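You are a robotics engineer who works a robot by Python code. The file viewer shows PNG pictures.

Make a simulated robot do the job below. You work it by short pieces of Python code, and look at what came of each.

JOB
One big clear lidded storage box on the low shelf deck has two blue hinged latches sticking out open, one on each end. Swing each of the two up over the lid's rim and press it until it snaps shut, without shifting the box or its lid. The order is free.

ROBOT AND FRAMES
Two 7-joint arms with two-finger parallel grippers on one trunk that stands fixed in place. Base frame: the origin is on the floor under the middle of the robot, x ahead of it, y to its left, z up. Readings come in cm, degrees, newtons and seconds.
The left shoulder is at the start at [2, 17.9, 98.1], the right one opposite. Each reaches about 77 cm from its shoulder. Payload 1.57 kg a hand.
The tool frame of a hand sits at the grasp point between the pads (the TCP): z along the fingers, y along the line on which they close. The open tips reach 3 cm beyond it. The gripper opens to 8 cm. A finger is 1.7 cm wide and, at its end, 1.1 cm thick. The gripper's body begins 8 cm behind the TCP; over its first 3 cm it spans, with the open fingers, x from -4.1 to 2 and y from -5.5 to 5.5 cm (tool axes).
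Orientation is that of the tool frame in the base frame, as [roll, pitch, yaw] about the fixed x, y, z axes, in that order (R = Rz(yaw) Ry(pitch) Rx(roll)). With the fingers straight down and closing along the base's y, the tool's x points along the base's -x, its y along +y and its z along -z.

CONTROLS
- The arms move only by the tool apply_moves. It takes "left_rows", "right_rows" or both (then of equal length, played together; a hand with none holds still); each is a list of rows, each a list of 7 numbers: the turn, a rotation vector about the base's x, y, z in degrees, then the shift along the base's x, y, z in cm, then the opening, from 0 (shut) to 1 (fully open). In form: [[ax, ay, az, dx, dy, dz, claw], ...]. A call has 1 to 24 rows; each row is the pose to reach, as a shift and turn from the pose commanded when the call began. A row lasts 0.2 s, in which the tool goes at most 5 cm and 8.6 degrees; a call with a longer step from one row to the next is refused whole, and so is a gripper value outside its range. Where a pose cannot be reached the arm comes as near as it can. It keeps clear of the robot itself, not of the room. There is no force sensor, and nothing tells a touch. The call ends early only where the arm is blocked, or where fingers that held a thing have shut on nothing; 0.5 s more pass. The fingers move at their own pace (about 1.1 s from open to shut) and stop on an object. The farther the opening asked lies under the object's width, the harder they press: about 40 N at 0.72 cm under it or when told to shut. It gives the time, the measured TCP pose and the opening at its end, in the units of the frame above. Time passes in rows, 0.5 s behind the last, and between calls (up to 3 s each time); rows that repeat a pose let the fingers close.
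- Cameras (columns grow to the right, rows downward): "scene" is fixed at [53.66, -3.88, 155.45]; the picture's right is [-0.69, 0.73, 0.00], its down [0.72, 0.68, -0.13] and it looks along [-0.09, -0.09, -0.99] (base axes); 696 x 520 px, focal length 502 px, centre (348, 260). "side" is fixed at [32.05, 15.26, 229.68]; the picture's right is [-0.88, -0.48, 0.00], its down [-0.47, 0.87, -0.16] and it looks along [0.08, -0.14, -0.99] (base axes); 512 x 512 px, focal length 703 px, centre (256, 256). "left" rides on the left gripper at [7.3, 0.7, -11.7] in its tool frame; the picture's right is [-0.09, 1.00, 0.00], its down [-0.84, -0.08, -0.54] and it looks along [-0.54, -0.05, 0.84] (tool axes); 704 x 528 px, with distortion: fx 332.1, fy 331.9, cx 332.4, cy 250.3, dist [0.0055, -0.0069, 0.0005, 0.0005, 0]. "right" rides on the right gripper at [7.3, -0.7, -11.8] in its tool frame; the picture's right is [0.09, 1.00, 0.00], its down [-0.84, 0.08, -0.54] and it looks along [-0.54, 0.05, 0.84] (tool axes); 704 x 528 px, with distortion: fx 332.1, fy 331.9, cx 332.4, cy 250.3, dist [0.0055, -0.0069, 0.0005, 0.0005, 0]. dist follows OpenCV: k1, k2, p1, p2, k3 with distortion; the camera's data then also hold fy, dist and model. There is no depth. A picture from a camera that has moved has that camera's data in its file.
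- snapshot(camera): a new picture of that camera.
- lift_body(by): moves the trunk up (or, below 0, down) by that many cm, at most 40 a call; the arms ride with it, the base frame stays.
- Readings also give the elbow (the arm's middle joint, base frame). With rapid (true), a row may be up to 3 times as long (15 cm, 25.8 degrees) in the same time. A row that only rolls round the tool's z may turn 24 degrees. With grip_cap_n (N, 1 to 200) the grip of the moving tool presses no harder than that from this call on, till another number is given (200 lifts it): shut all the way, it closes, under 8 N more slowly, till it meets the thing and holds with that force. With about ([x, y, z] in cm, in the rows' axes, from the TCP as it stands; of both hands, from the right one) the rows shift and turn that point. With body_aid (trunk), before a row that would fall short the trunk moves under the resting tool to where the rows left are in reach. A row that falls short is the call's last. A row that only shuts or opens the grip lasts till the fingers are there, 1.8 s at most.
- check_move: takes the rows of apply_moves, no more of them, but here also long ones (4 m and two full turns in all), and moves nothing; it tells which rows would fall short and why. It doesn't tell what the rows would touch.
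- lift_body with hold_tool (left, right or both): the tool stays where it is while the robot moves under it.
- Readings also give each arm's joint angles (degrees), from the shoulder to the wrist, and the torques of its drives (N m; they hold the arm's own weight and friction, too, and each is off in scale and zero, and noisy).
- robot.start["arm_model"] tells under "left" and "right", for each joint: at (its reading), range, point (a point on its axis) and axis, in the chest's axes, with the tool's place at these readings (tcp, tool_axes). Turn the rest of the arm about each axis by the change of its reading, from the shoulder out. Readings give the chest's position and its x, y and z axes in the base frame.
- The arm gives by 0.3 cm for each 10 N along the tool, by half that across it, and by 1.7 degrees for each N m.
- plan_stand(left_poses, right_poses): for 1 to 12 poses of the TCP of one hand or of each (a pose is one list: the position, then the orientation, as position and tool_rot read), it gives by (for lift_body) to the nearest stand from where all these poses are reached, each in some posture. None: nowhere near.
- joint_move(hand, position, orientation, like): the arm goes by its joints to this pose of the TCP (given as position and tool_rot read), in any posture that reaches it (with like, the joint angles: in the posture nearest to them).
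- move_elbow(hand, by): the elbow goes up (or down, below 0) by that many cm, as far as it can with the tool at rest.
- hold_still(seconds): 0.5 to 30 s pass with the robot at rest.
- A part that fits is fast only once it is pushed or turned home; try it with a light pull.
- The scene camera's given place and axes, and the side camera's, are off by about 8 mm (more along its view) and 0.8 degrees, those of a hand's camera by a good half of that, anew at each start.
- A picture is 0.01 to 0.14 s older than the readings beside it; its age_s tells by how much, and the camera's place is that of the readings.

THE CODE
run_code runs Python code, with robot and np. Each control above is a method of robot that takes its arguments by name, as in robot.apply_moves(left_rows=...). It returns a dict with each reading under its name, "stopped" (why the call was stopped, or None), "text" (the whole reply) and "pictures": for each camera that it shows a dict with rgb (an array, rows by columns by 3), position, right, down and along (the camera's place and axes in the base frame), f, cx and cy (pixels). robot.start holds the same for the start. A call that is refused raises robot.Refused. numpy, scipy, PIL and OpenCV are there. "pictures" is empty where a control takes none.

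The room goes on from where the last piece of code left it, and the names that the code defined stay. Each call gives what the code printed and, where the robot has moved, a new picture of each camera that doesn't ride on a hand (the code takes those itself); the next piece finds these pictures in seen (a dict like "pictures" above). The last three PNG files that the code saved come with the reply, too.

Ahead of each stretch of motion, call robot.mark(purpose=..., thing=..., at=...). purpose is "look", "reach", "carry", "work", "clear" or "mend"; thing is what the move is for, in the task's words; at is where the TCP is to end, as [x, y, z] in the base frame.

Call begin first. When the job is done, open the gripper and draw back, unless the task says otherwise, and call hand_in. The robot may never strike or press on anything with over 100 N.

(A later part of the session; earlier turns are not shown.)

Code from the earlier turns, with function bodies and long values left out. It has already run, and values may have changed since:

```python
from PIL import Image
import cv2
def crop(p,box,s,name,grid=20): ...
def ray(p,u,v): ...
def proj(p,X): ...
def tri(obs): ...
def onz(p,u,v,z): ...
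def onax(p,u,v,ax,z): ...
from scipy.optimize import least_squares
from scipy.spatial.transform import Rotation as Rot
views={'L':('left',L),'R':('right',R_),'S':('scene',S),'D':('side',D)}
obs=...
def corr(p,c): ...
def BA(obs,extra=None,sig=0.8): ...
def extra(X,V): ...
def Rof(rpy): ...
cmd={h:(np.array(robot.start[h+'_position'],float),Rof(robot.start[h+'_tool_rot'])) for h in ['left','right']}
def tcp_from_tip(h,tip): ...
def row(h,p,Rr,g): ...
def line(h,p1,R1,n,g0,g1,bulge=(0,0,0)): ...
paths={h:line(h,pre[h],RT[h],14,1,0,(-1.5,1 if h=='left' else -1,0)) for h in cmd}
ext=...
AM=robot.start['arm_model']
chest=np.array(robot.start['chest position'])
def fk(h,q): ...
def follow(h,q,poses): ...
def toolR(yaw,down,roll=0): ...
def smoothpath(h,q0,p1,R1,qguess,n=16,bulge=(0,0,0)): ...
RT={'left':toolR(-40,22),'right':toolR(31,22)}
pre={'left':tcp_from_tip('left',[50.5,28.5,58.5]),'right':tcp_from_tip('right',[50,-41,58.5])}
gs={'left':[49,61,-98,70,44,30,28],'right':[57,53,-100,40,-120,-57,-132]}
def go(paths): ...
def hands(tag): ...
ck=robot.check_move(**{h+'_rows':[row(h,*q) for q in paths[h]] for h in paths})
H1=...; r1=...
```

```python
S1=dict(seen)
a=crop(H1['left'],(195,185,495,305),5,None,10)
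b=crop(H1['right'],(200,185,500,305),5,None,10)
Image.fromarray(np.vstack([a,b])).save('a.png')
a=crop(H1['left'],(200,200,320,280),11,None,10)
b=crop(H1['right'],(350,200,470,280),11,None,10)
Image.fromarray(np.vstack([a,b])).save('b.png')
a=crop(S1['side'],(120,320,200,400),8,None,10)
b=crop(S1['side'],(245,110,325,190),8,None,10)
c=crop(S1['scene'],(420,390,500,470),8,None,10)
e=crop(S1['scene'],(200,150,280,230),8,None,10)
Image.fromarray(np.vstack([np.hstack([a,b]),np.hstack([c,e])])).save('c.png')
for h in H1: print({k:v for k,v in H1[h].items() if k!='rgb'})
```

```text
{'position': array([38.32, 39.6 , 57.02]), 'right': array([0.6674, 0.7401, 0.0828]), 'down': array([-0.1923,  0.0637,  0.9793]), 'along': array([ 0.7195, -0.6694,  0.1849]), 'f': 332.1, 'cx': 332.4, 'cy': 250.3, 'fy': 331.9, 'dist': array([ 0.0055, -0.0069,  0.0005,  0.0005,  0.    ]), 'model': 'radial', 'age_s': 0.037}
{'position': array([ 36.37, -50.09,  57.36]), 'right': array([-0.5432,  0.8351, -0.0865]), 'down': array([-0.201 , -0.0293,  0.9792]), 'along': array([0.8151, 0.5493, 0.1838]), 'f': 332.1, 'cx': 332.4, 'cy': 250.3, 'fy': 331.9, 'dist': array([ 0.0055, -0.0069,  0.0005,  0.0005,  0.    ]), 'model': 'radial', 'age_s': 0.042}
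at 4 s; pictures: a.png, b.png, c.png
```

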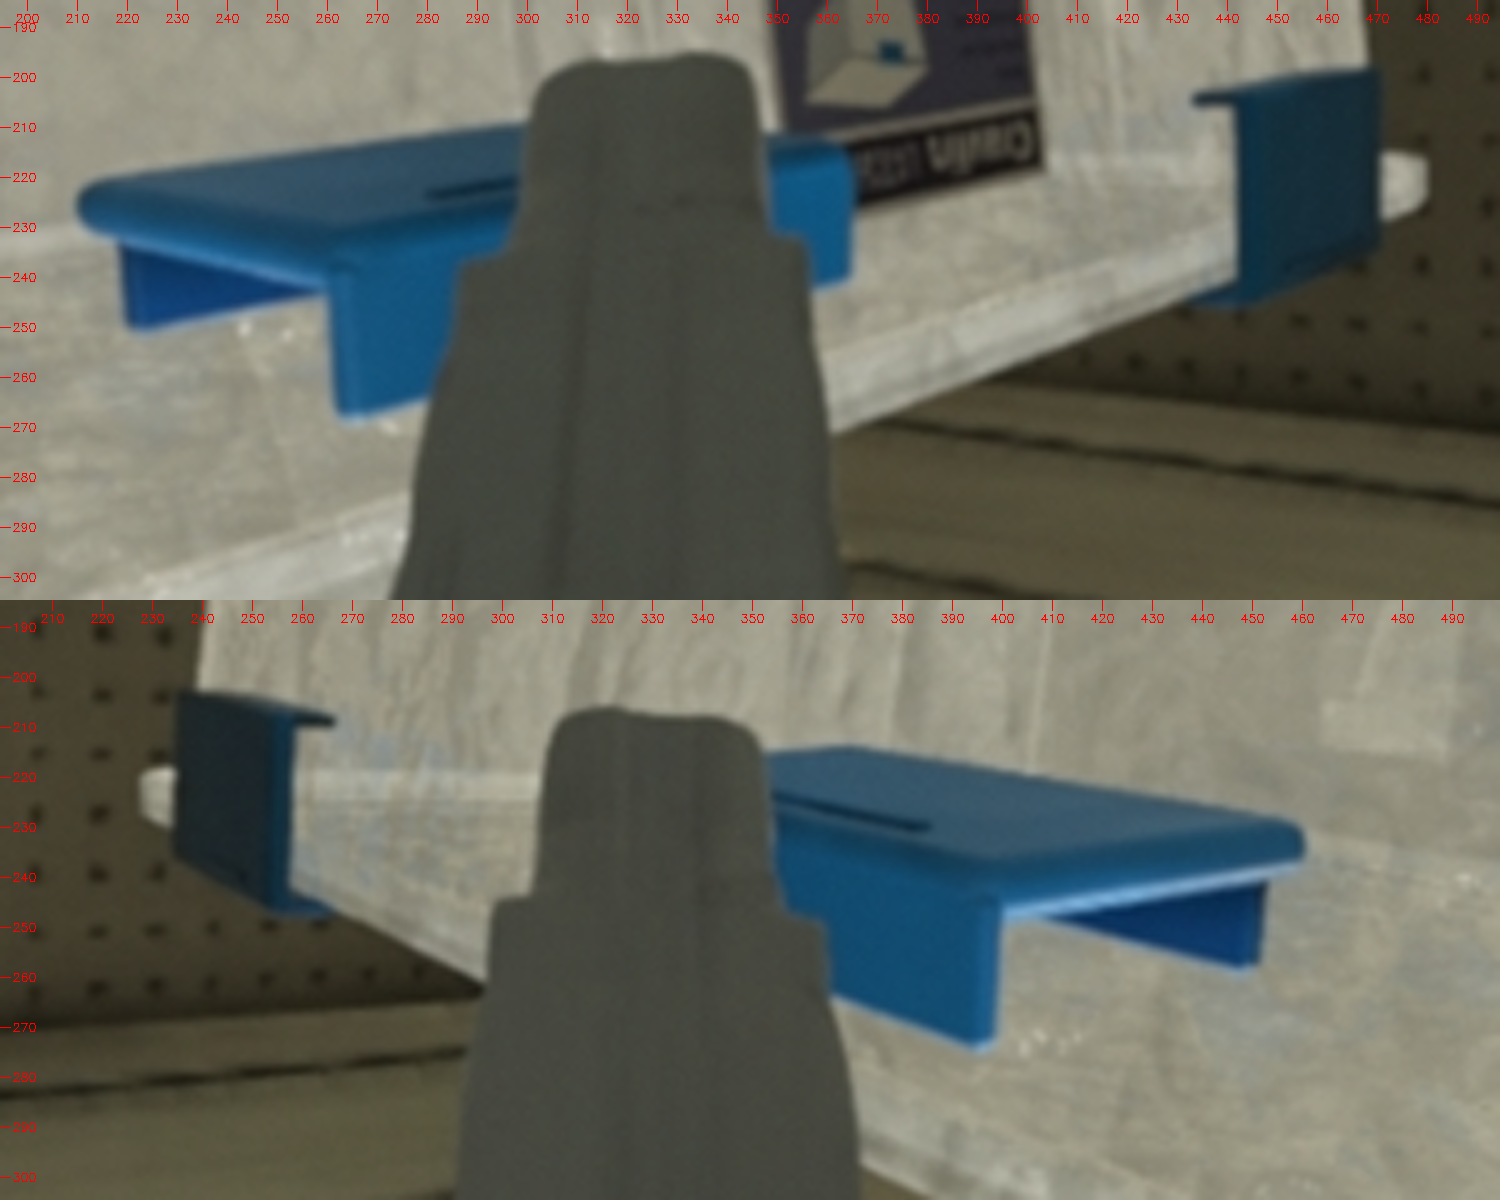

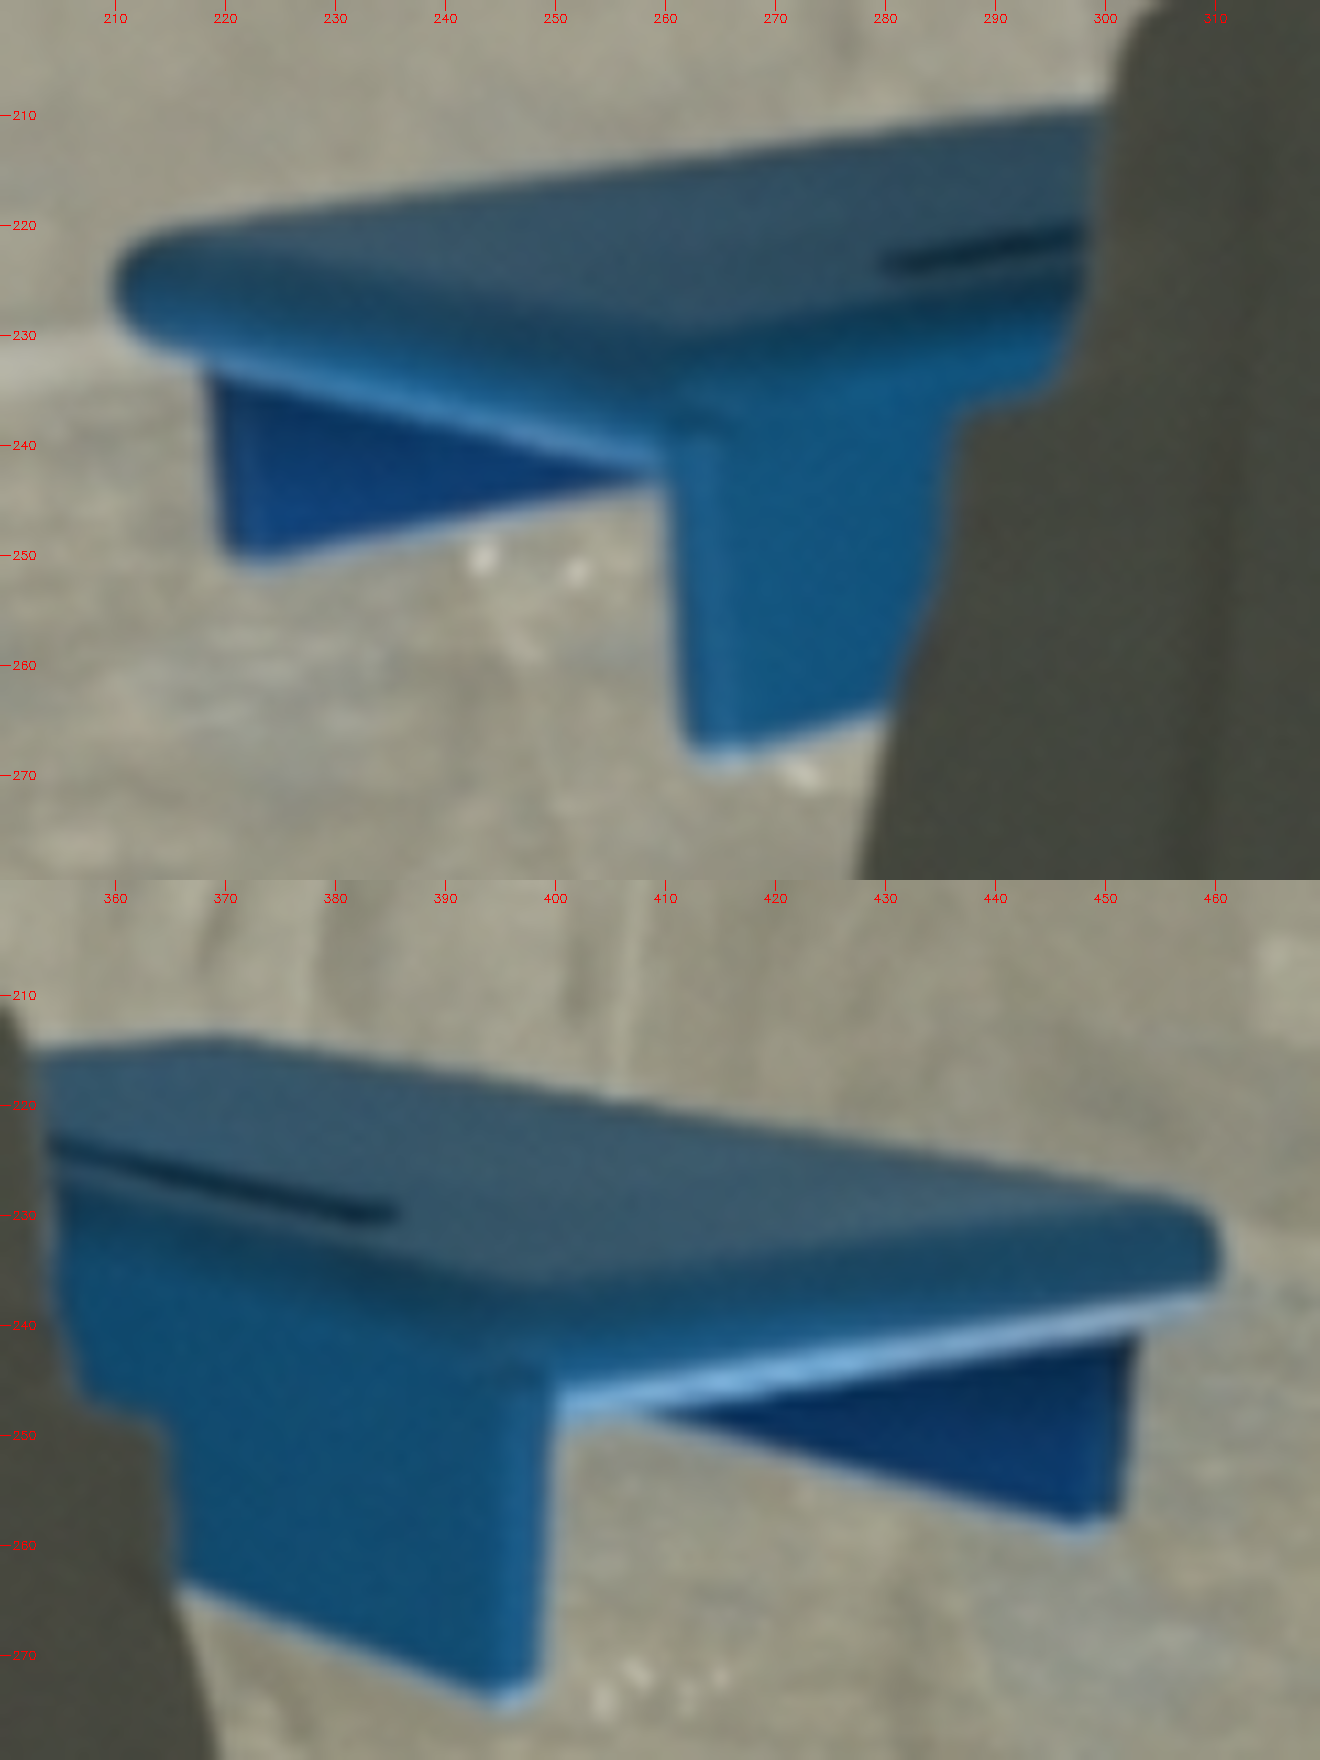

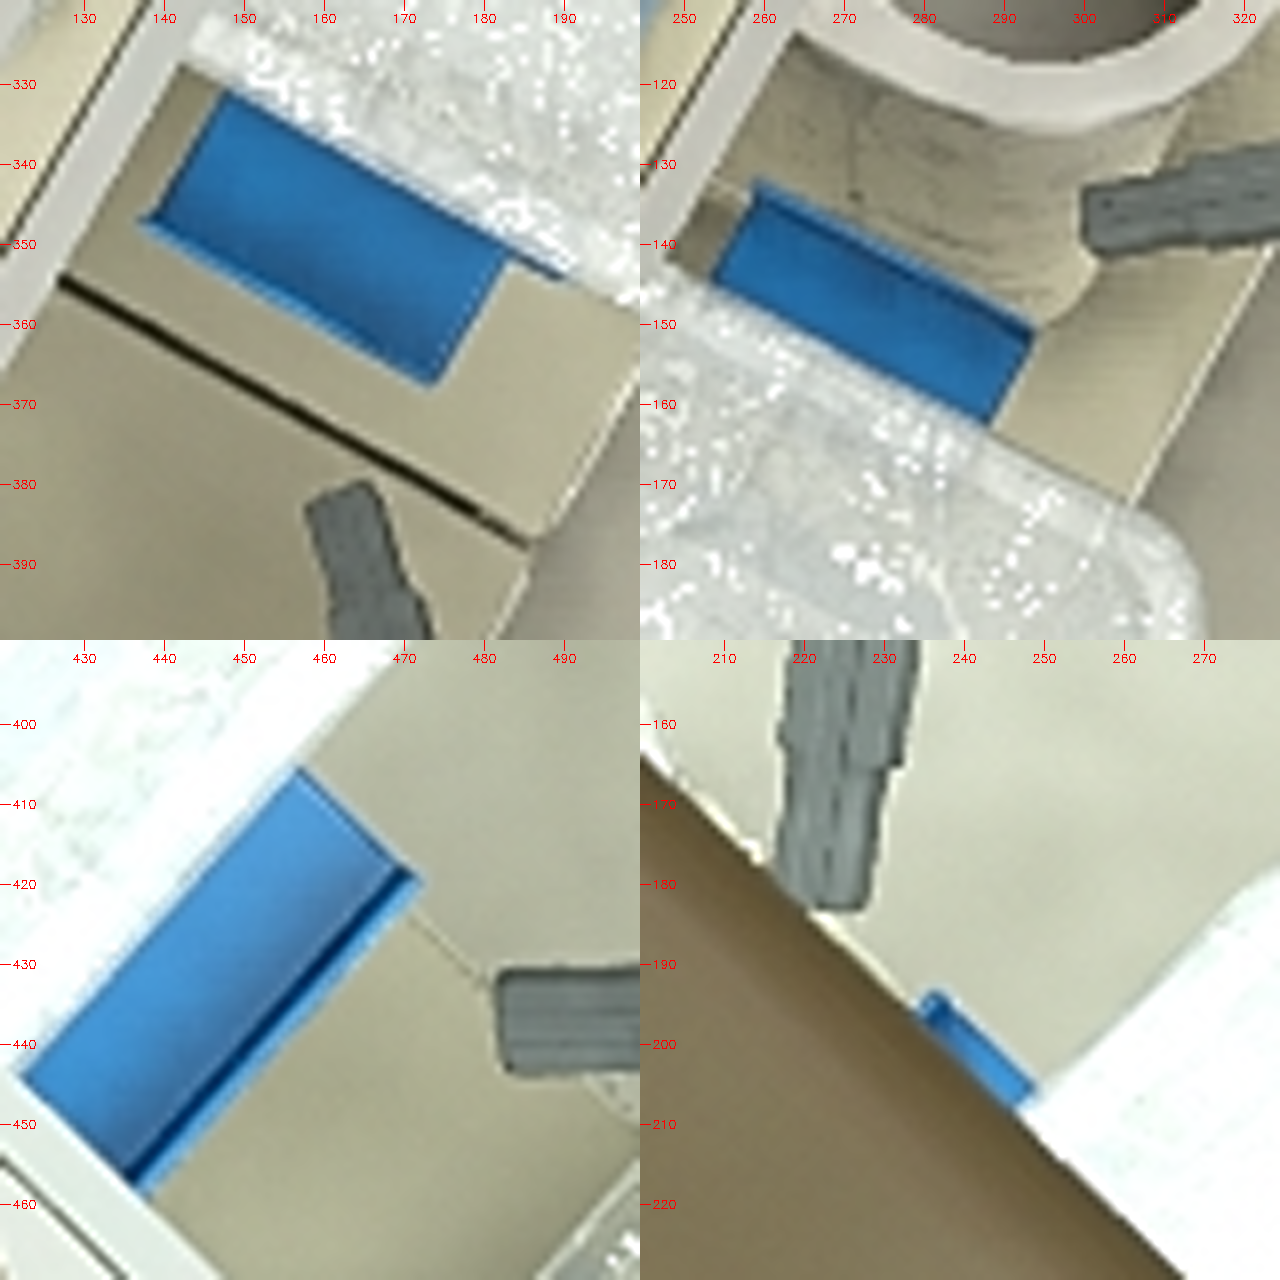

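```python
views['L1']=('left',H1['left']);views['R1']=('right',H1['right'])
obs['Lnear']=[('S',471.5,419.3),('D',173,367.2),('L1',264.5,269)]
obs['Lfar']=[('L',420,284.8),('D',137,347.2),('L1',363.3,240.3)]
obs['Rnear']=[('R',265.8,147),('S',235.3,194),('R1',396,274.5),('D',294,150.2)]
obs['Lpl']=[('L1',262,232),('D',173.5,366.8)]
obs['Rpl']=[('R1',398,240),('R',267,142.6)]
obs['tipLtop']=[('S',481.8,437.3),('D',161.5,381)]
obs['tipRtop']=[('S',223.5,183.3),('D',300,137.3)]
def toolpt(r,h,v): return np.array(r[h+'_position'])+Rof(r[h+'_tool_rot']).apply(v)
def extra2(X,V):
    e=extra(X,V);w=0.72
    e+=list((X['tipLtop']-toolpt(r1,'left',[-w,0,3]))/.15)+list((X['tipRtop']-toolpt(r1,'right',[-w,0,3]))/.15)
    for v,rr_,h,pt,uv in [('L1',r1,'left',[w,0,3],(323,196.5)),('R1',r1,'right',[w,0,3],(330,207.5)),
        ('L',robot.start,'left',[w,-4,3],(241.5,204)),('L',robot.start,'left',[-w,-4,3],(247,231)),('L',robot.start,'left',[w,4,3],(408.5,189.5)),('L',robot.start,'left',[-w,4,3],(407,219)),
        ('R',robot.start,'right',[w,-4,3],(249,200)),('R',robot.start,'right',[-w,-4,3],(251,229)),('R',robot.start,'right',[w,4,3],(411.5,214)),('R',robot.start,'right',[-w,4,3],(405.5,240))]:
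        e+=list((proj(V[v],toolpt(rr_,h,pt))[0]-uv)/1.5)
    return e
C,X,V=BA(obs,extra2)
print(np.round(extra2(X,V),1))
xl=X['Lnear'][0];xr=X['Rnear'][0]
for n,uv in [('hinge end',(210.5,226)),('bottom inner',(217,221)),('inner flange top',(222,251)),('inner flange base',(220,233)),('bottom outer',(262,230)),('plate top outer',(259,243.5)),('lip top',(264.5,269))]: print('L',n,onax(V['L1'],*uv,0,xl))
for n,uv in [('hinge end',(460.5,234)),('bottom inner',(455,228.5)),('inner flange top',(449,259)),('inner flange base',(451,240.5)),('bottom outer',(398,237.5)),('plate top outer',(401,249.5)),('lip top',(396,274.5))]: print('R',n,onax(V['R1'],*uv,0,xr))
print('rim L',onax(V['L1'],250,297,1,19.4),onax(V['L1'],370,251,1,19.4),onax(V['L1'],370,268,1,19.4),onax(V['L1'],250,315,1,19.4))
for y in [19.6,20,20.4]: print('closed L',[onax(V['L1'],*uv,1,y) for uv in [(445,202),(445,246),(470.5,198),(470.5,235)]])
for y in [-32.2,-32.6,-33]: print('closed R',[onax(V['R1'],*uv,1,y) for uv in [(255.5,206),(254,247),(235.5,202.5),(234.3,235)]])
```

```text
cost 27.452168341089703
[[-0.18  0.29 -0.    0.38  0.18  0.03]
 [-0.23 -0.06  0.23  0.21 -0.48 -0.51]
 [ 0.29  0.21 -0.43  0.21 -0.15  0.37]
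 [-0.06 -0.01 -0.03 -0.16 -0.27  0.6 ]]
Lfar [59.42 24.05 61.61] [0.11 0.11 0.08]
Lnear [49.7  24.12 61.62] [0.11 0.15 0.07]
Rfar [ 59.57 -36.21  61.6 ] [0.14 0.14 0.12]
Rnear [ 49.75 -36.18  61.61] [0.09 0.09 0.07]
tagBR [58.55  2.62 75.02] [0.13 0.11 0.14]
tagBL [58.58  8.83 75.02] [0.14 0.11 0.14]
tagTR [59.55  2.6  77.27] [0.15 0.17 0.18]
tagTL [59.54  8.82 77.21] [0.16 0.19 0.2 ]
tag2BR [ 58.64 -48.46  75.02] [0.15 0.17 0.15]
tag2TR [ 59.67 -48.4   77.27] [0.18 0.18 0.19]
deckcorner [ 48.17 -94.64  14.57] [0.34 0.96 1.43]
seam [47.85 30.   14.57] [0.31 0.28 1.44]
lidNL [41.32 18.73 65.24] [0.43 0.34 1.33]
lidNR [ 41.08 -30.32  65.8 ] [0.27 0.33 1.78]
Lpl [49.86 24.1  59.46] [0.14 0.19 0.06]
Rpl [ 49.78 -36.32  59.51] [0.1  0.1  0.06]
tipLtop [50.69 28.35 59.22] [0.11 0.12 0.15]
tipRtop [ 50.07 -40.67  59.13] [0.12 0.12 0.15]
[-0.  -0.   0.   0.1  0.  -0.1 -0.   0.2  0.1  0.  -0.2  0.9 -0.3 -0.9
  3.1  2.6  0.7 -0.5 -0.3  0.4 -0.8  0.5 -0.1  0.8 -1.5  0.   0.7 -0.4
 -1.4 -0.9 -0.1 -0.8 -1. ]
L hinge end [49.7  18.55 59.19]
L bottom inner [49.7  19.51 58.84]
L inner flange top [49.7  19.59 60.86]
L inner flange base [49.7  19.67 59.63]
L bottom outer [49.7  24.34 59.32]
L plate top outer [49.7  23.89 60.12]
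L lip top [49.7  24.12 61.62]
R hinge end [ 49.75 -30.61  59.2 ]
R bottom inner [ 49.75 -31.29  58.83]
R inner flange top [ 49.75 -31.43  60.9 ]
R inner flange base [ 49.75 -31.51  59.63]
R bottom outer [ 49.75 -36.38  59.36]
R plate top outer [ 49.75 -36.02  60.09]
R lip top [ 49.75 -36.18  61.61]
rim L [51.48 19.4  64.68] [66.64 19.4  64.26] [66.45 19.4  66.08] [51.27 19.4  66.  ]
closed L [array([85.3 , 19.6 , 60.76]), array([85.02, 19.6 , 67.18]), array([95.38, 19.6 , 61.  ]), array([95.32, 19.6 , 67.22])]
closed L [array([84.37, 20.  , 60.69]), array([84.1 , 20.  , 66.98]), array([94.26, 20.  , 60.92]), array([94.2 , 20.  , 67.02])]
closed L [array([83.45, 20.4 , 60.62]), array([83.18, 20.4 , 66.78]), array([93.14, 20.4 , 60.85]), array([93.08, 20.4 , 66.82])]
closed R [array([ 84.35, -32.2 ,  60.59]), array([ 84.3 , -32.2 ,  66.89]), array([ 94.18, -32.2 ,  60.9 ]), array([ 94.36, -32.2 ,  66.69])]
closed R [array([ 83.27, -32.6 ,  60.51]), array([ 83.23, -32.6 ,  66.66]), array([ 92.89, -32.6 ,  60.8 ]), array([ 93.06, -32.6 ,  66.47])]
closed R [array([ 82.19, -33.  ,  60.42]), array([ 82.15, -33.  ,  66.44]), array([ 91.59, -33.  ,  60.71]), array([ 91.76, -33.  ,  66.25])]
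at 4 s; pictures: none, as the robot has not moved
```

```python
yc=-6.03;HU=24.3;HZ=60.8;SG={'left':1,'right':-1}
def Kpose(h,u,w,x=54.6):
    K=np.array([x,yc+SG[h]*(HU+u),HZ+w])
    return (K-RT[h].apply([-0.75,-SG[h]*1.0,3]),RT[h],0)
def arc(phi,s_=4.3,t=1.95):
    a=np.radians(phi);return s_*np.cos(a)+t*np.sin(a),s_*np.sin(a)-t*np.cos(a)
wp=[(8.3,-2.0,51.0),(7.0,-2.5,52.3),(5.7,-2.6,53.6),(4.8,-2.3,54.4)]+[(*arc(p),54.6) for p in [4,14,24,34,44,53,61,66]]
paths={h:[Kpose(h,*q) for q in wp] for h in cmd}
ck=robot.check_move(**{h+'_rows':[row(h,*q) for q in paths[h]] for h in paths});print(ck['text'],np.round(wp,2))
if 'every row is in reach' in ck['text']:
    robot.mark(purpose='work',thing='the two blue latches: swing up to the lid rim',at=[float(v) for v in paths['right'][-1][0]])
    r2=go(paths)
    H2=hands(2)
```

```text
every row is in reach [[ 8.30e+00 -2.00e+00  5.10e+01]
 [ 7.00e+00 -2.50e+00  5.23e+01]
 [ 5.70e+00 -2.60e+00  5.36e+01]
 [ 4.80e+00 -2.30e+00  5.44e+01]
 [ 4.43e+00 -1.65e+00  5.46e+01]
 [ 4.64e+00 -8.50e-01  5.46e+01]
 [ 4.72e+00 -3.00e-02  5.46e+01]
 [ 4.66e+00  7.90e-01  5.46e+01]
 [ 4.45e+00  1.58e+00  5.46e+01]
 [ 4.15e+00  2.26e+00  5.46e+01]
 [ 3.79e+00  2.82e+00  5.46e+01]
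 [ 3.53e+00  3.14e+00  5.46e+01]]
clock: 6.7
left_position: [52.84, 24.49, 64.4]
left_tool_rot: [-179.4, 68.0, 140.6]
left_width: 0.01
left_joint angles: [73.6, 55.6, -121.9, 73.7, 51.5, 29.4, 30.4]
left_joint torques: [9.76, 0.99, 5.99, -1.11, 0.35, 0.74, -0.01]
left_elbow: [19.38, 40.67, 91.47]
right_position: [52.44, -36.22, 64.52]
right_tool_rot: [-179.5, 68.0, -148.9]
right_width: 0.0
right_joint angles: [70.5, 60.8, -121.0, 61.7, -133.6, -37.1, -139.6]
right_joint torques: [11.04, 4.29, 2.77, -1.67, 0.24, -0.66, 0.06]
right_elbow: [16.94, -42.45, 91.32]
left joints allow a turn about the tool's z of: [270.0, -150.0]
right joints allow a turn about the tool's z of: [320.0, -40.0]
trunk travel left (down, up): [-3.4, 53.6]
chest position: [0.0, 0.05, 98.08]
chest axes: [[1.0, 0.0, 0.0001], [0.0, 1.0, 0.0], [-0.0001, 0.0, 1.0]]
at 7 s; pictures: scene, side, left2.png, right2.png
```

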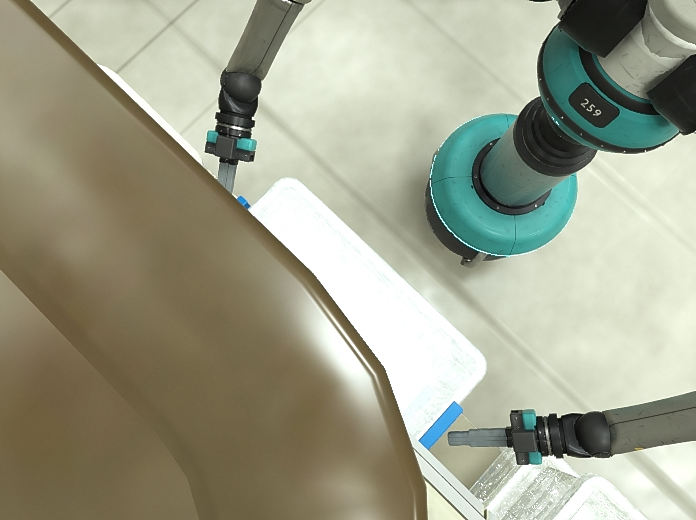

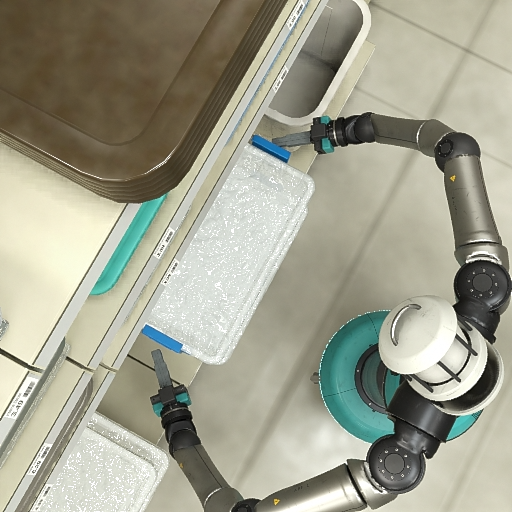

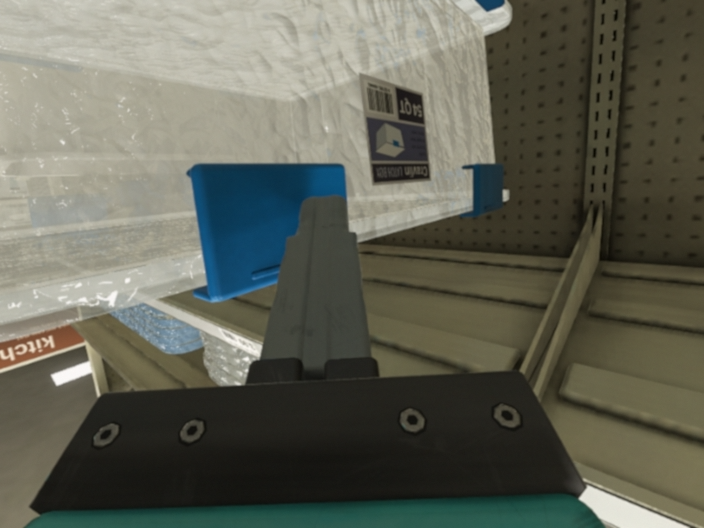

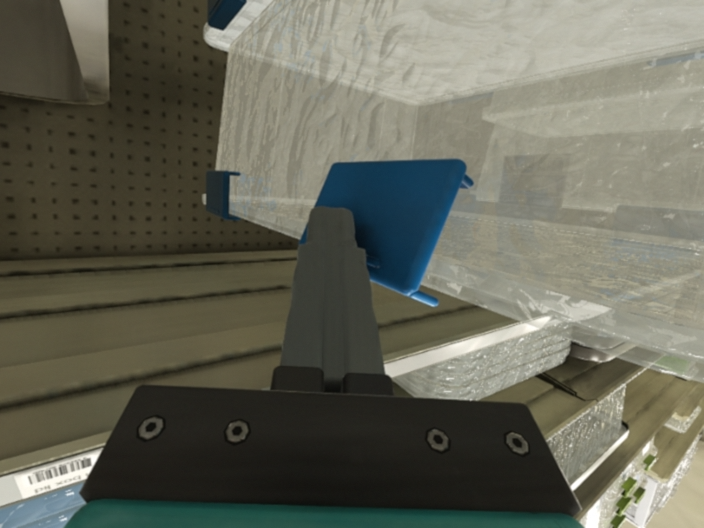

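```python
S2=dict(seen)
a=crop(H2['left'],(160,145,370,325),4.5,None,10)
b=crop(H2['right'],(285,145,495,325),4.5,None,10)
Image.fromarray(np.hstack([a,b])).save('a.png')
def four(SS,name):
    a=crop(SS['side'],(125,305,205,385),8,None,10)
    b=crop(SS['side'],(240,110,320,190),8,None,10)
    c=crop(SS['scene'],(405,385,485,465),8,None,10)
    e=crop(SS['scene'],(200,150,280,230),8,None,10)
    Image.fromarray(np.vstack([np.hstack([a,b]),np.hstack([c,e])])).save(name)
four(S2,'b.png')
```

```text
at 7 s; pictures: a.png, b.png
```

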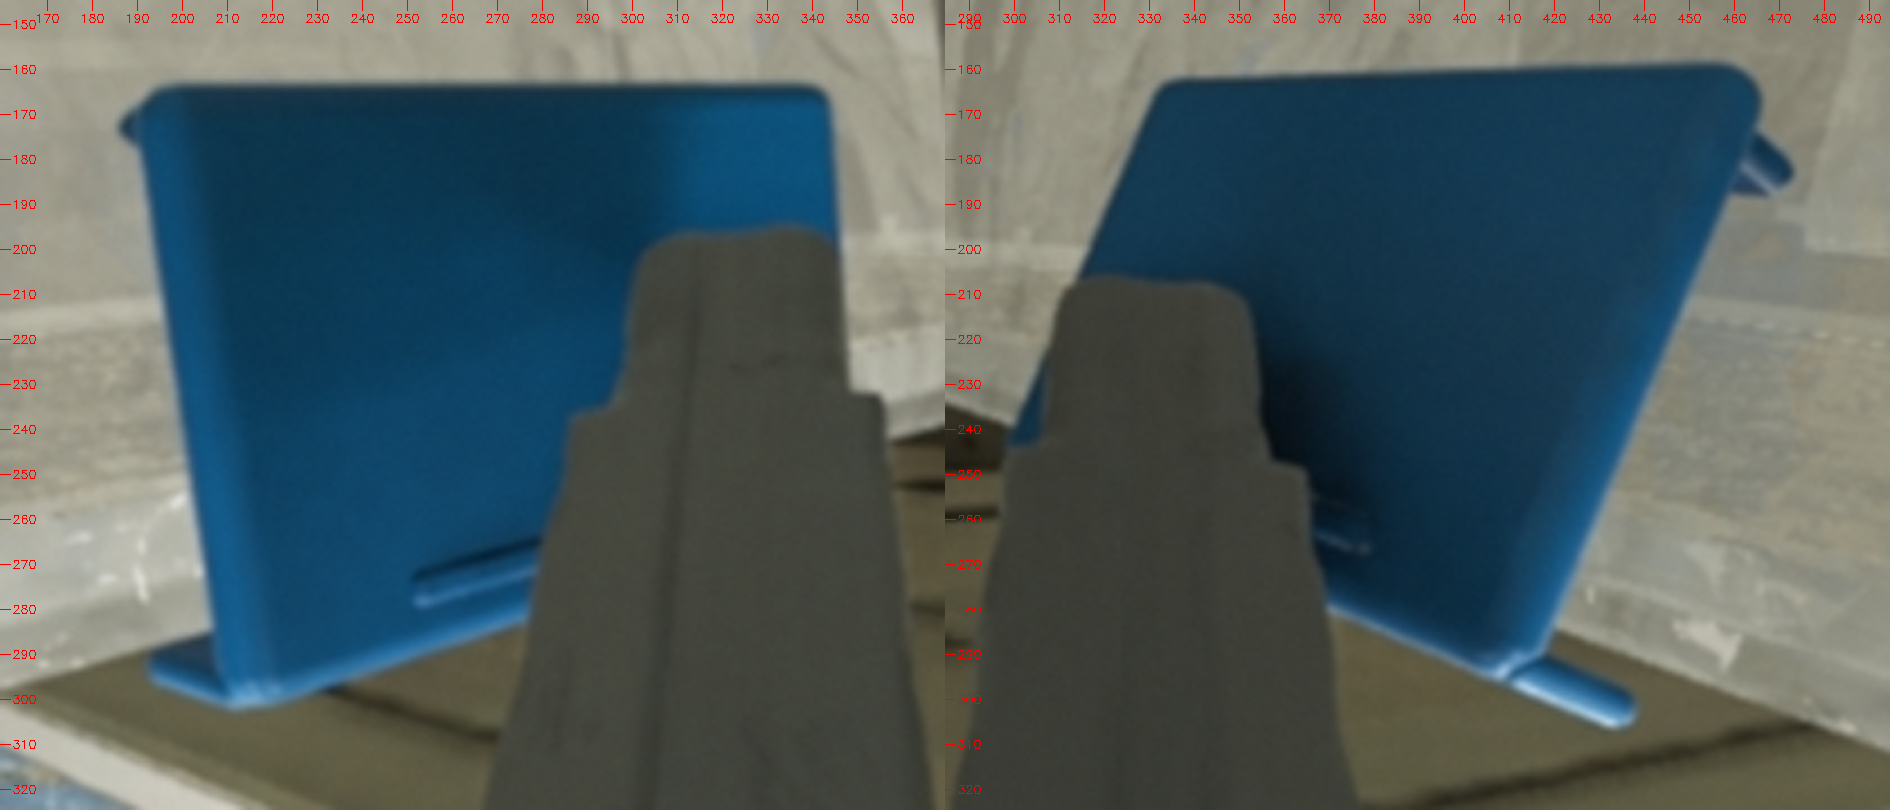

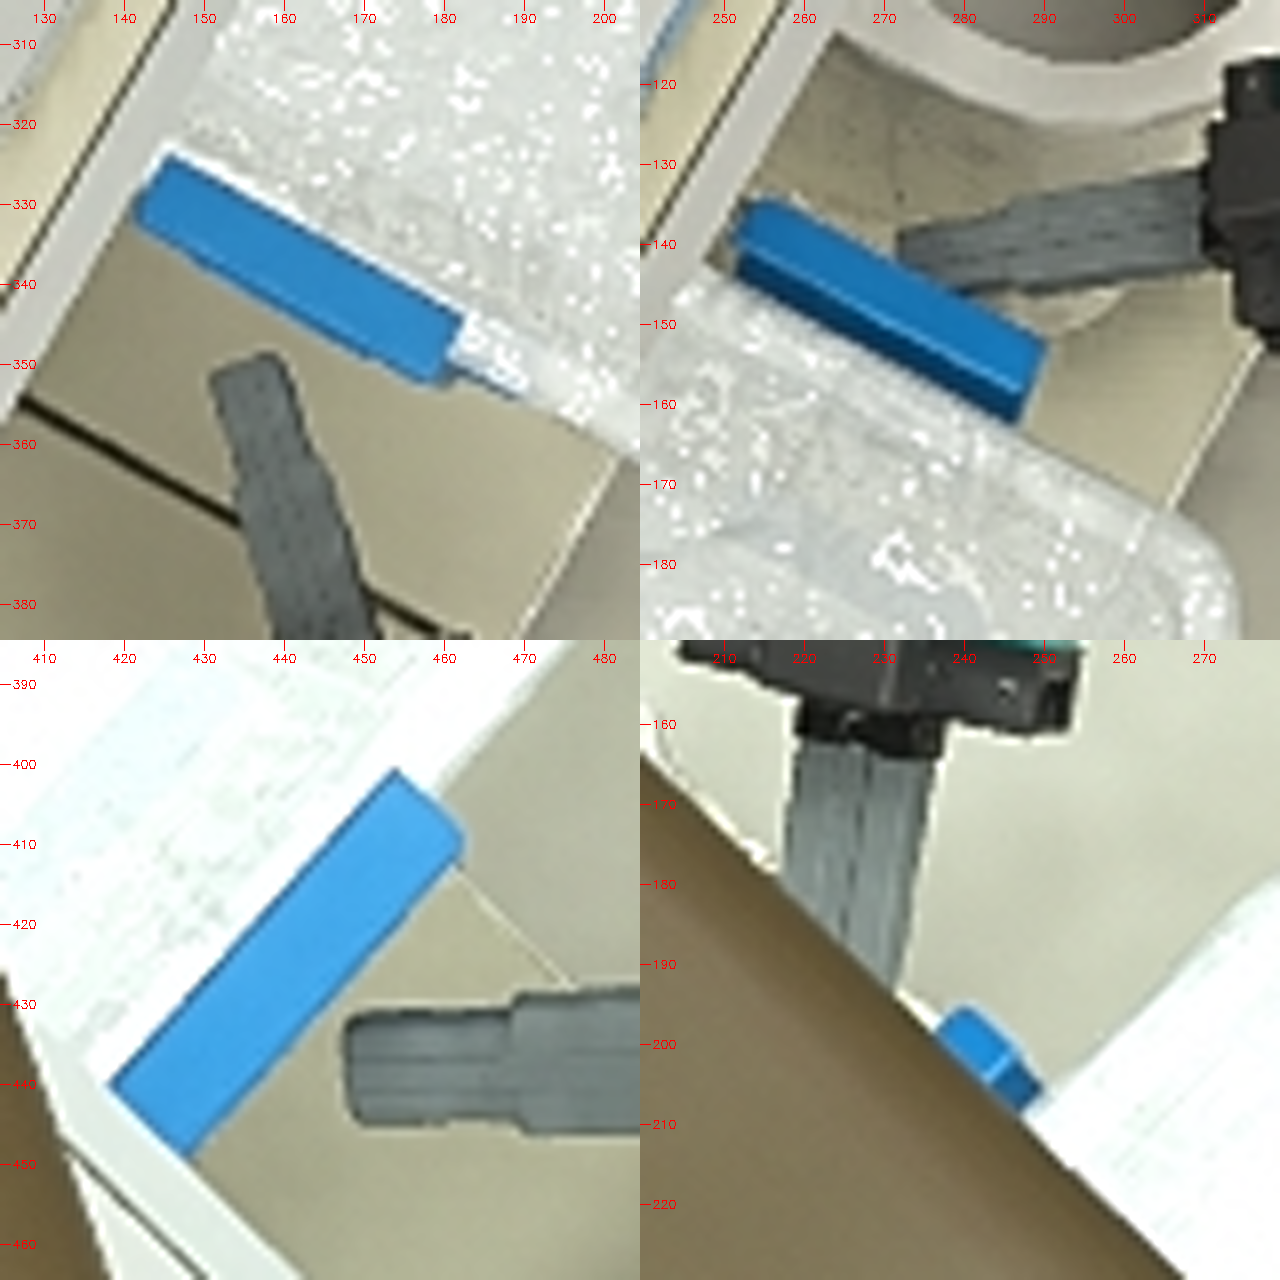

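```python
l2=corr(H2['left'],C[0]);rr2=corr(H2['right'],C[1])
print('L inner edge',onax(l2,190.5,180,0,49.75),onax(l2,206.7,283,0,49.75))
print('L outer edge',onax(l2,203,175,0,49.95),onax(l2,220,290,0,49.95))
print('L far edge',onax(l2,344,170,0,59.4),onax(l2,346,198,0,59.4))
print('L lip',onax(l2,193,293,0,49.75),onax(l2,215,301.5,0,49.75),'bottom',onax(l2,196,164,0,49.8))
print('R inner edge',onax(rr2,459,190,0,49.75),onax(rr2,420,283,0,49.75))
print('R far edge',onax(rr2,330.5,167,0,59.5),onax(rr2,300,239,0,59.5))
print('R lip',onax(rr2,437.5,303,0,49.75),onax(rr2,407,295,0,49.75),'bottom',onax(rr2,460,160,0,49.8))
print('scene L',onz(V['S'],454,400.5,66.7),onz(V['S'],462.5,410.5,66.5),onz(V['S'],428,449,66.5),'tip',onz(V['S'],448,432,64))
print('side L',onz(V['D'],145.5,323.5,66.7),onz(V['D'],182.5,344,66.7),onz(V['D'],141.5,332,66.5),onz(V['D'],178,353,66.5),'tip',onz(V['D'],159,349,64))
def diff(A,B,name):
    a=A['rgb'].astype(float).mean(2);b=B['rgb'].astype(float).mean(2)
    im=np.dstack([a,b,b]).astype(np.uint8);Image.fromarray(cv2.resize(im,None,fx=2,fy=2,interpolation=cv2.INTER_CUBIC)).save(name)
diff(S1['scene'],S2['scene'],'a.png');diff(S1['side'],S2['side'],'b.png')
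```

```text
L inner edge [49.75 20.29 61.28] [49.75 20.3  65.77]
L outer edge [49.95 21.02 61.14] [49.95 21.01 66.04]
L far edge [59.4  20.66 61.07] [59.4  20.66 62.79]
L lip [49.75 18.75 66.48] [49.75 20.8  66.54] bottom [49.8  20.87 60.69]
R inner edge [ 49.75 -31.97  61.17] [ 49.75 -33.55  65.02]
R far edge [ 59.5  -32.13  60.24] [ 59.5  -34.    64.92]
R lip [ 49.75 -32.25  66.04] [ 49.75 -34.21  65.46] bottom [ 49.8  -32.13  59.98]
scene L [49.68 18.33 66.7 ] [49.9  20.56 66.5 ] [58.67 20.57 66.5 ] tip [54.28 21.86 64.  ]
side L [59.64 18.23 66.7 ] [49.85 18.21 66.7 ] [59.51 20.37 66.5 ] [49.76 20.49 66.5 ] tip [54.37 21.9  64.  ]
at 7 s; pictures: a.png, b.png
```

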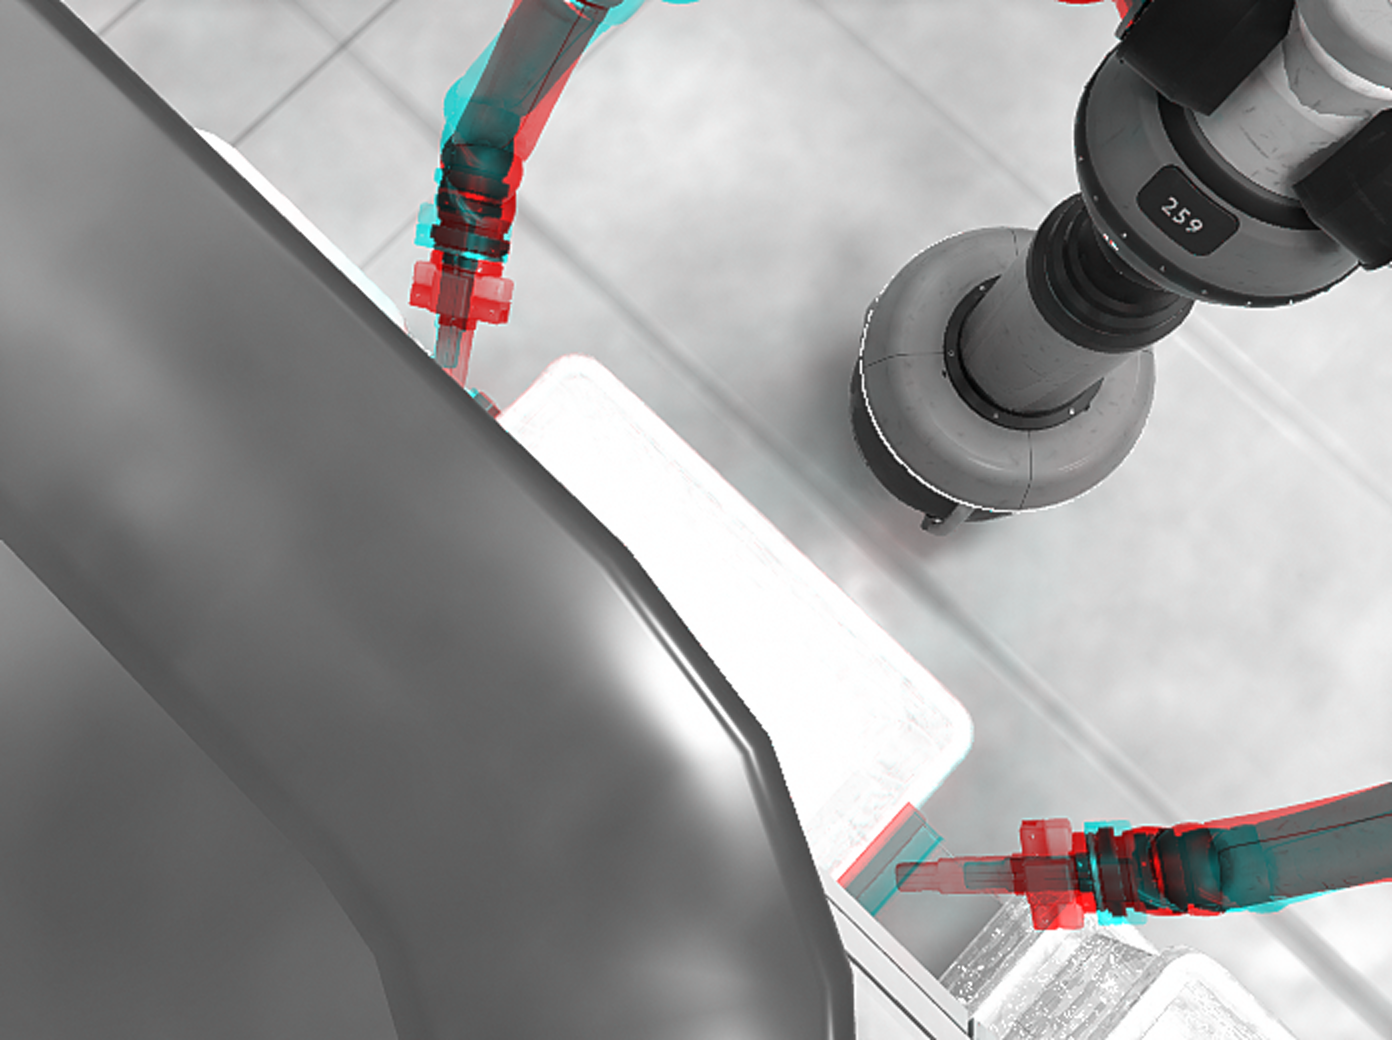

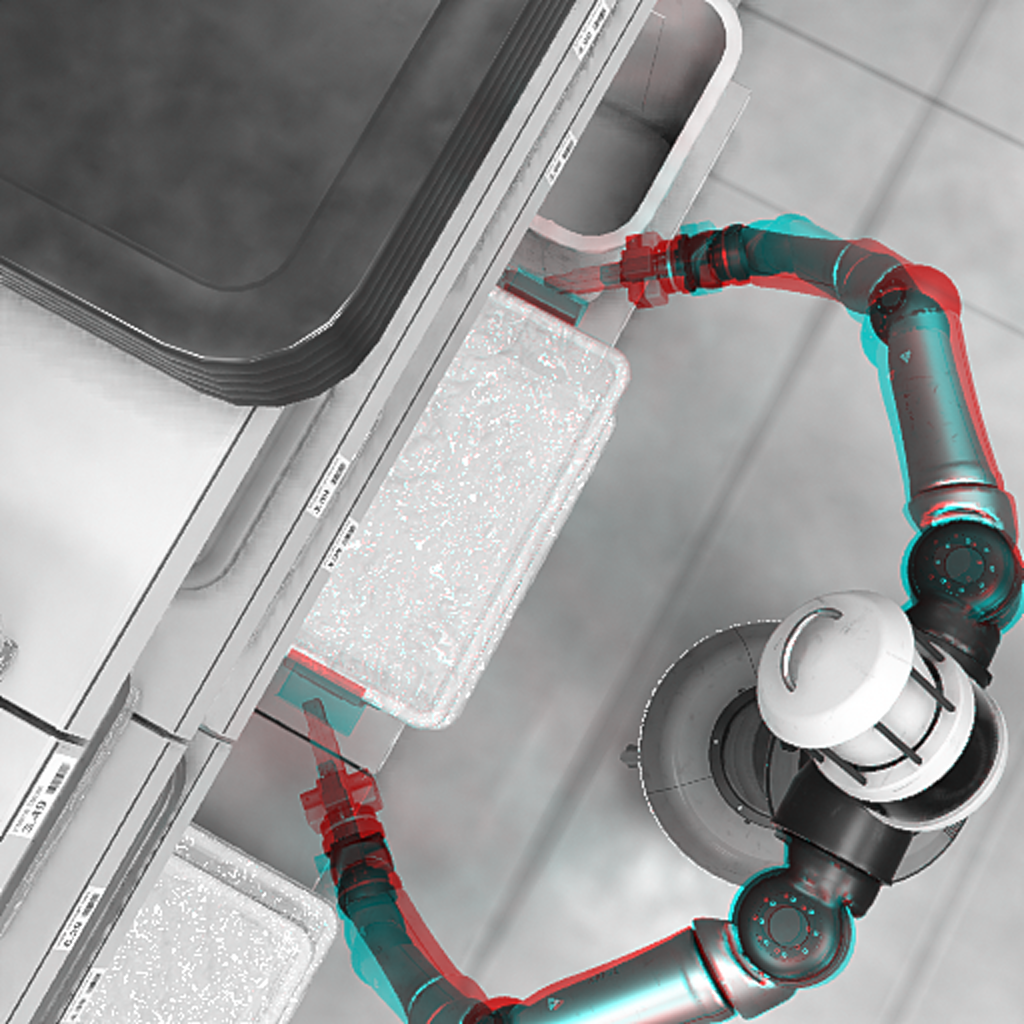

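```python
lw=[(2.85,3.6),(2.3,3.95),(2.15,4.0),(2.15,4.0),(2.15,4.0),(2.15,4.0),(2.05,4.0),(1.85,4.0)]
rw=[arc(66),arc(66.3),arc(68),arc(73),(2.65,3.75),(2.2,4.0),(1.95,4.0),(1.8,4.0)]
paths={'left':[Kpose('left',*q) for q in lw],'right':[Kpose('right',*q) for q in rw]}
robot.mark(purpose='work',thing='the two blue latches: press shut',at=[float(v) for v in paths['right'][-1][0]])
r3=go(paths)
print({h:cmd[h][0].round(2) for h in cmd})
H3=hands(3)
```

```text
clock: 8.7
left_position: [52.84, 23.24, 65.04]
left_tool_rot: [-179.5, 67.8, 140.7]
left_width: 0.01
left_joint angles: [73.9, 56.4, -119.7, 77.5, 52.9, 25.4, 28.0]
left_joint torques: [9.8, -2.15, 7.4, 1.03, 0.16, 1.51, -0.03]
left_elbow: [18.97, 40.82, 91.85]
right_position: [52.4, -34.62, 65.29]
right_tool_rot: [-179.7, 67.9, -149.0]
right_width: 0.0
right_joint angles: [71.8, 62.6, -119.7, 67.3, -133.0, -32.9, -141.9]
right_joint torques: [11.56, 1.84, 3.75, 0.43, 0.05, -0.98, 0.03]
right_elbow: [16.5, -42.42, 91.84]
left joints allow a turn about the tool's z of: [280.0, -150.0]
right joints allow a turn about the tool's z of: [320.0, -40.0]
trunk travel left (down, up): [-3.4, 53.6]
chest position: [-0.01, 0.07, 98.08]
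chest axes: [[1.0, 0.0, 0.0002], [0.0, 1.0, -0.0002], [-0.0002, 0.0002, 1.0]]
{'left': array([52.9 , 22.85, 65.23]), 'right': array([ 52.49, -34.56,  65.23])}
at 9 s; pictures: scene, side, left3.png, right3.png
```

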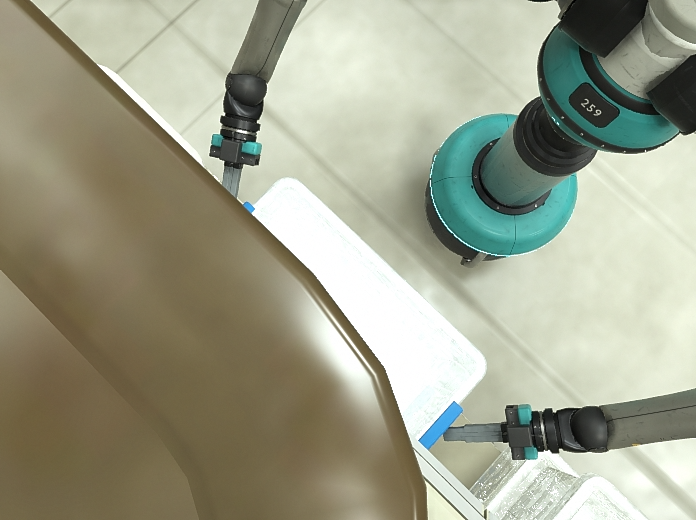

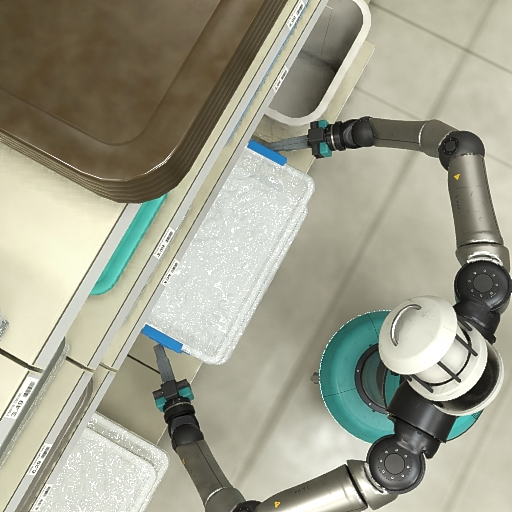

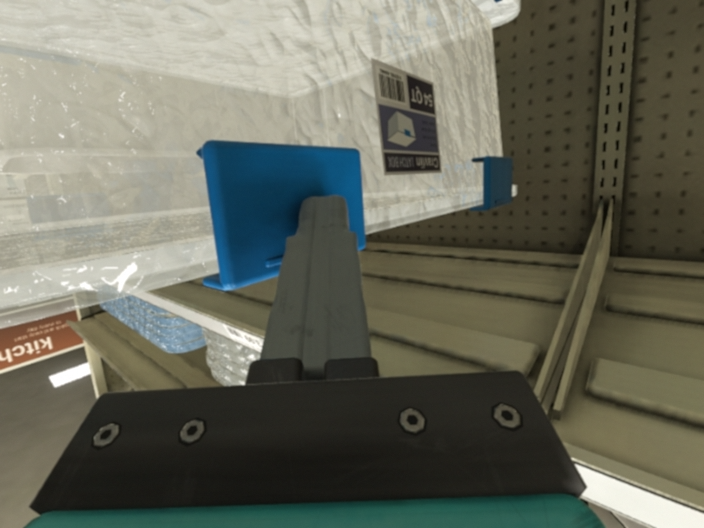

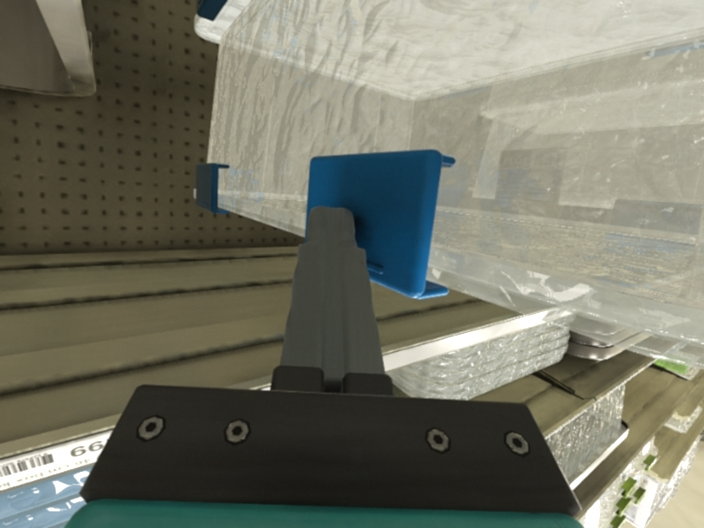

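```python
S3=dict(seen)
def latch_angle(p,h,v0,v1,u0,u1):
    im=p['rgb'].astype(float);bl=im[...,2]-im[...,0];q=corr(p,C[0 if h=='left' else 1]);pts=[]
    for v in range(v0,v1,3):
        idx=np.where(bl[v,u0:u1]>35)[0]
        if len(idx)==0: continue
        u=u0+(idx[0]-.5 if h=='left' else idx[-1]+.5)
        pts.append(onax(q,u,v,0,49.9))
    pts=np.array(pts);k,b=np.polyfit(pts[:,2],pts[:,1],1)
    return round(90-SG[h]*np.degrees(np.arctan(k)),1),pts[0],pts[-1]
print('before L',latch_angle(H2['left'],'left',185,280,170,300))
print('before R',latch_angle(H2['right'],'right',195,280,380,490))
print('now L',latch_angle(H3['left'],'left',168,268,170,300))
print('now R',latch_angle(H3['right'],'right',175,275,380,490))
a=crop(H3['left'],(175,125,385,305),4.5,None,10)
b=crop(H3['right'],(285,135,495,315),4.5,None,10)
Image.fromarray(np.hstack([a,b])).save('a.png')
four(S3,'b.png');diff(S1['scene'],S3['scene'],'c.png')
```

```text
before L (np.float64(90.8), array([49.9 , 20.  , 61.47]), array([49.9 , 19.95, 65.62]))
before R (np.float64(69.0), array([ 49.9 , -31.94,  61.38]), array([ 49.9 , -33.25,  64.92]))
now L (np.float64(91.6), array([49.9 , 19.9 , 61.71]), array([49.9 , 19.74, 65.81]))
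now R (np.float64(90.9), array([ 49.9 , -31.33,  61.58]), array([ 49.9 , -31.26,  65.7 ]))
at 9 s; pictures: a.png, b.png, c.png
```

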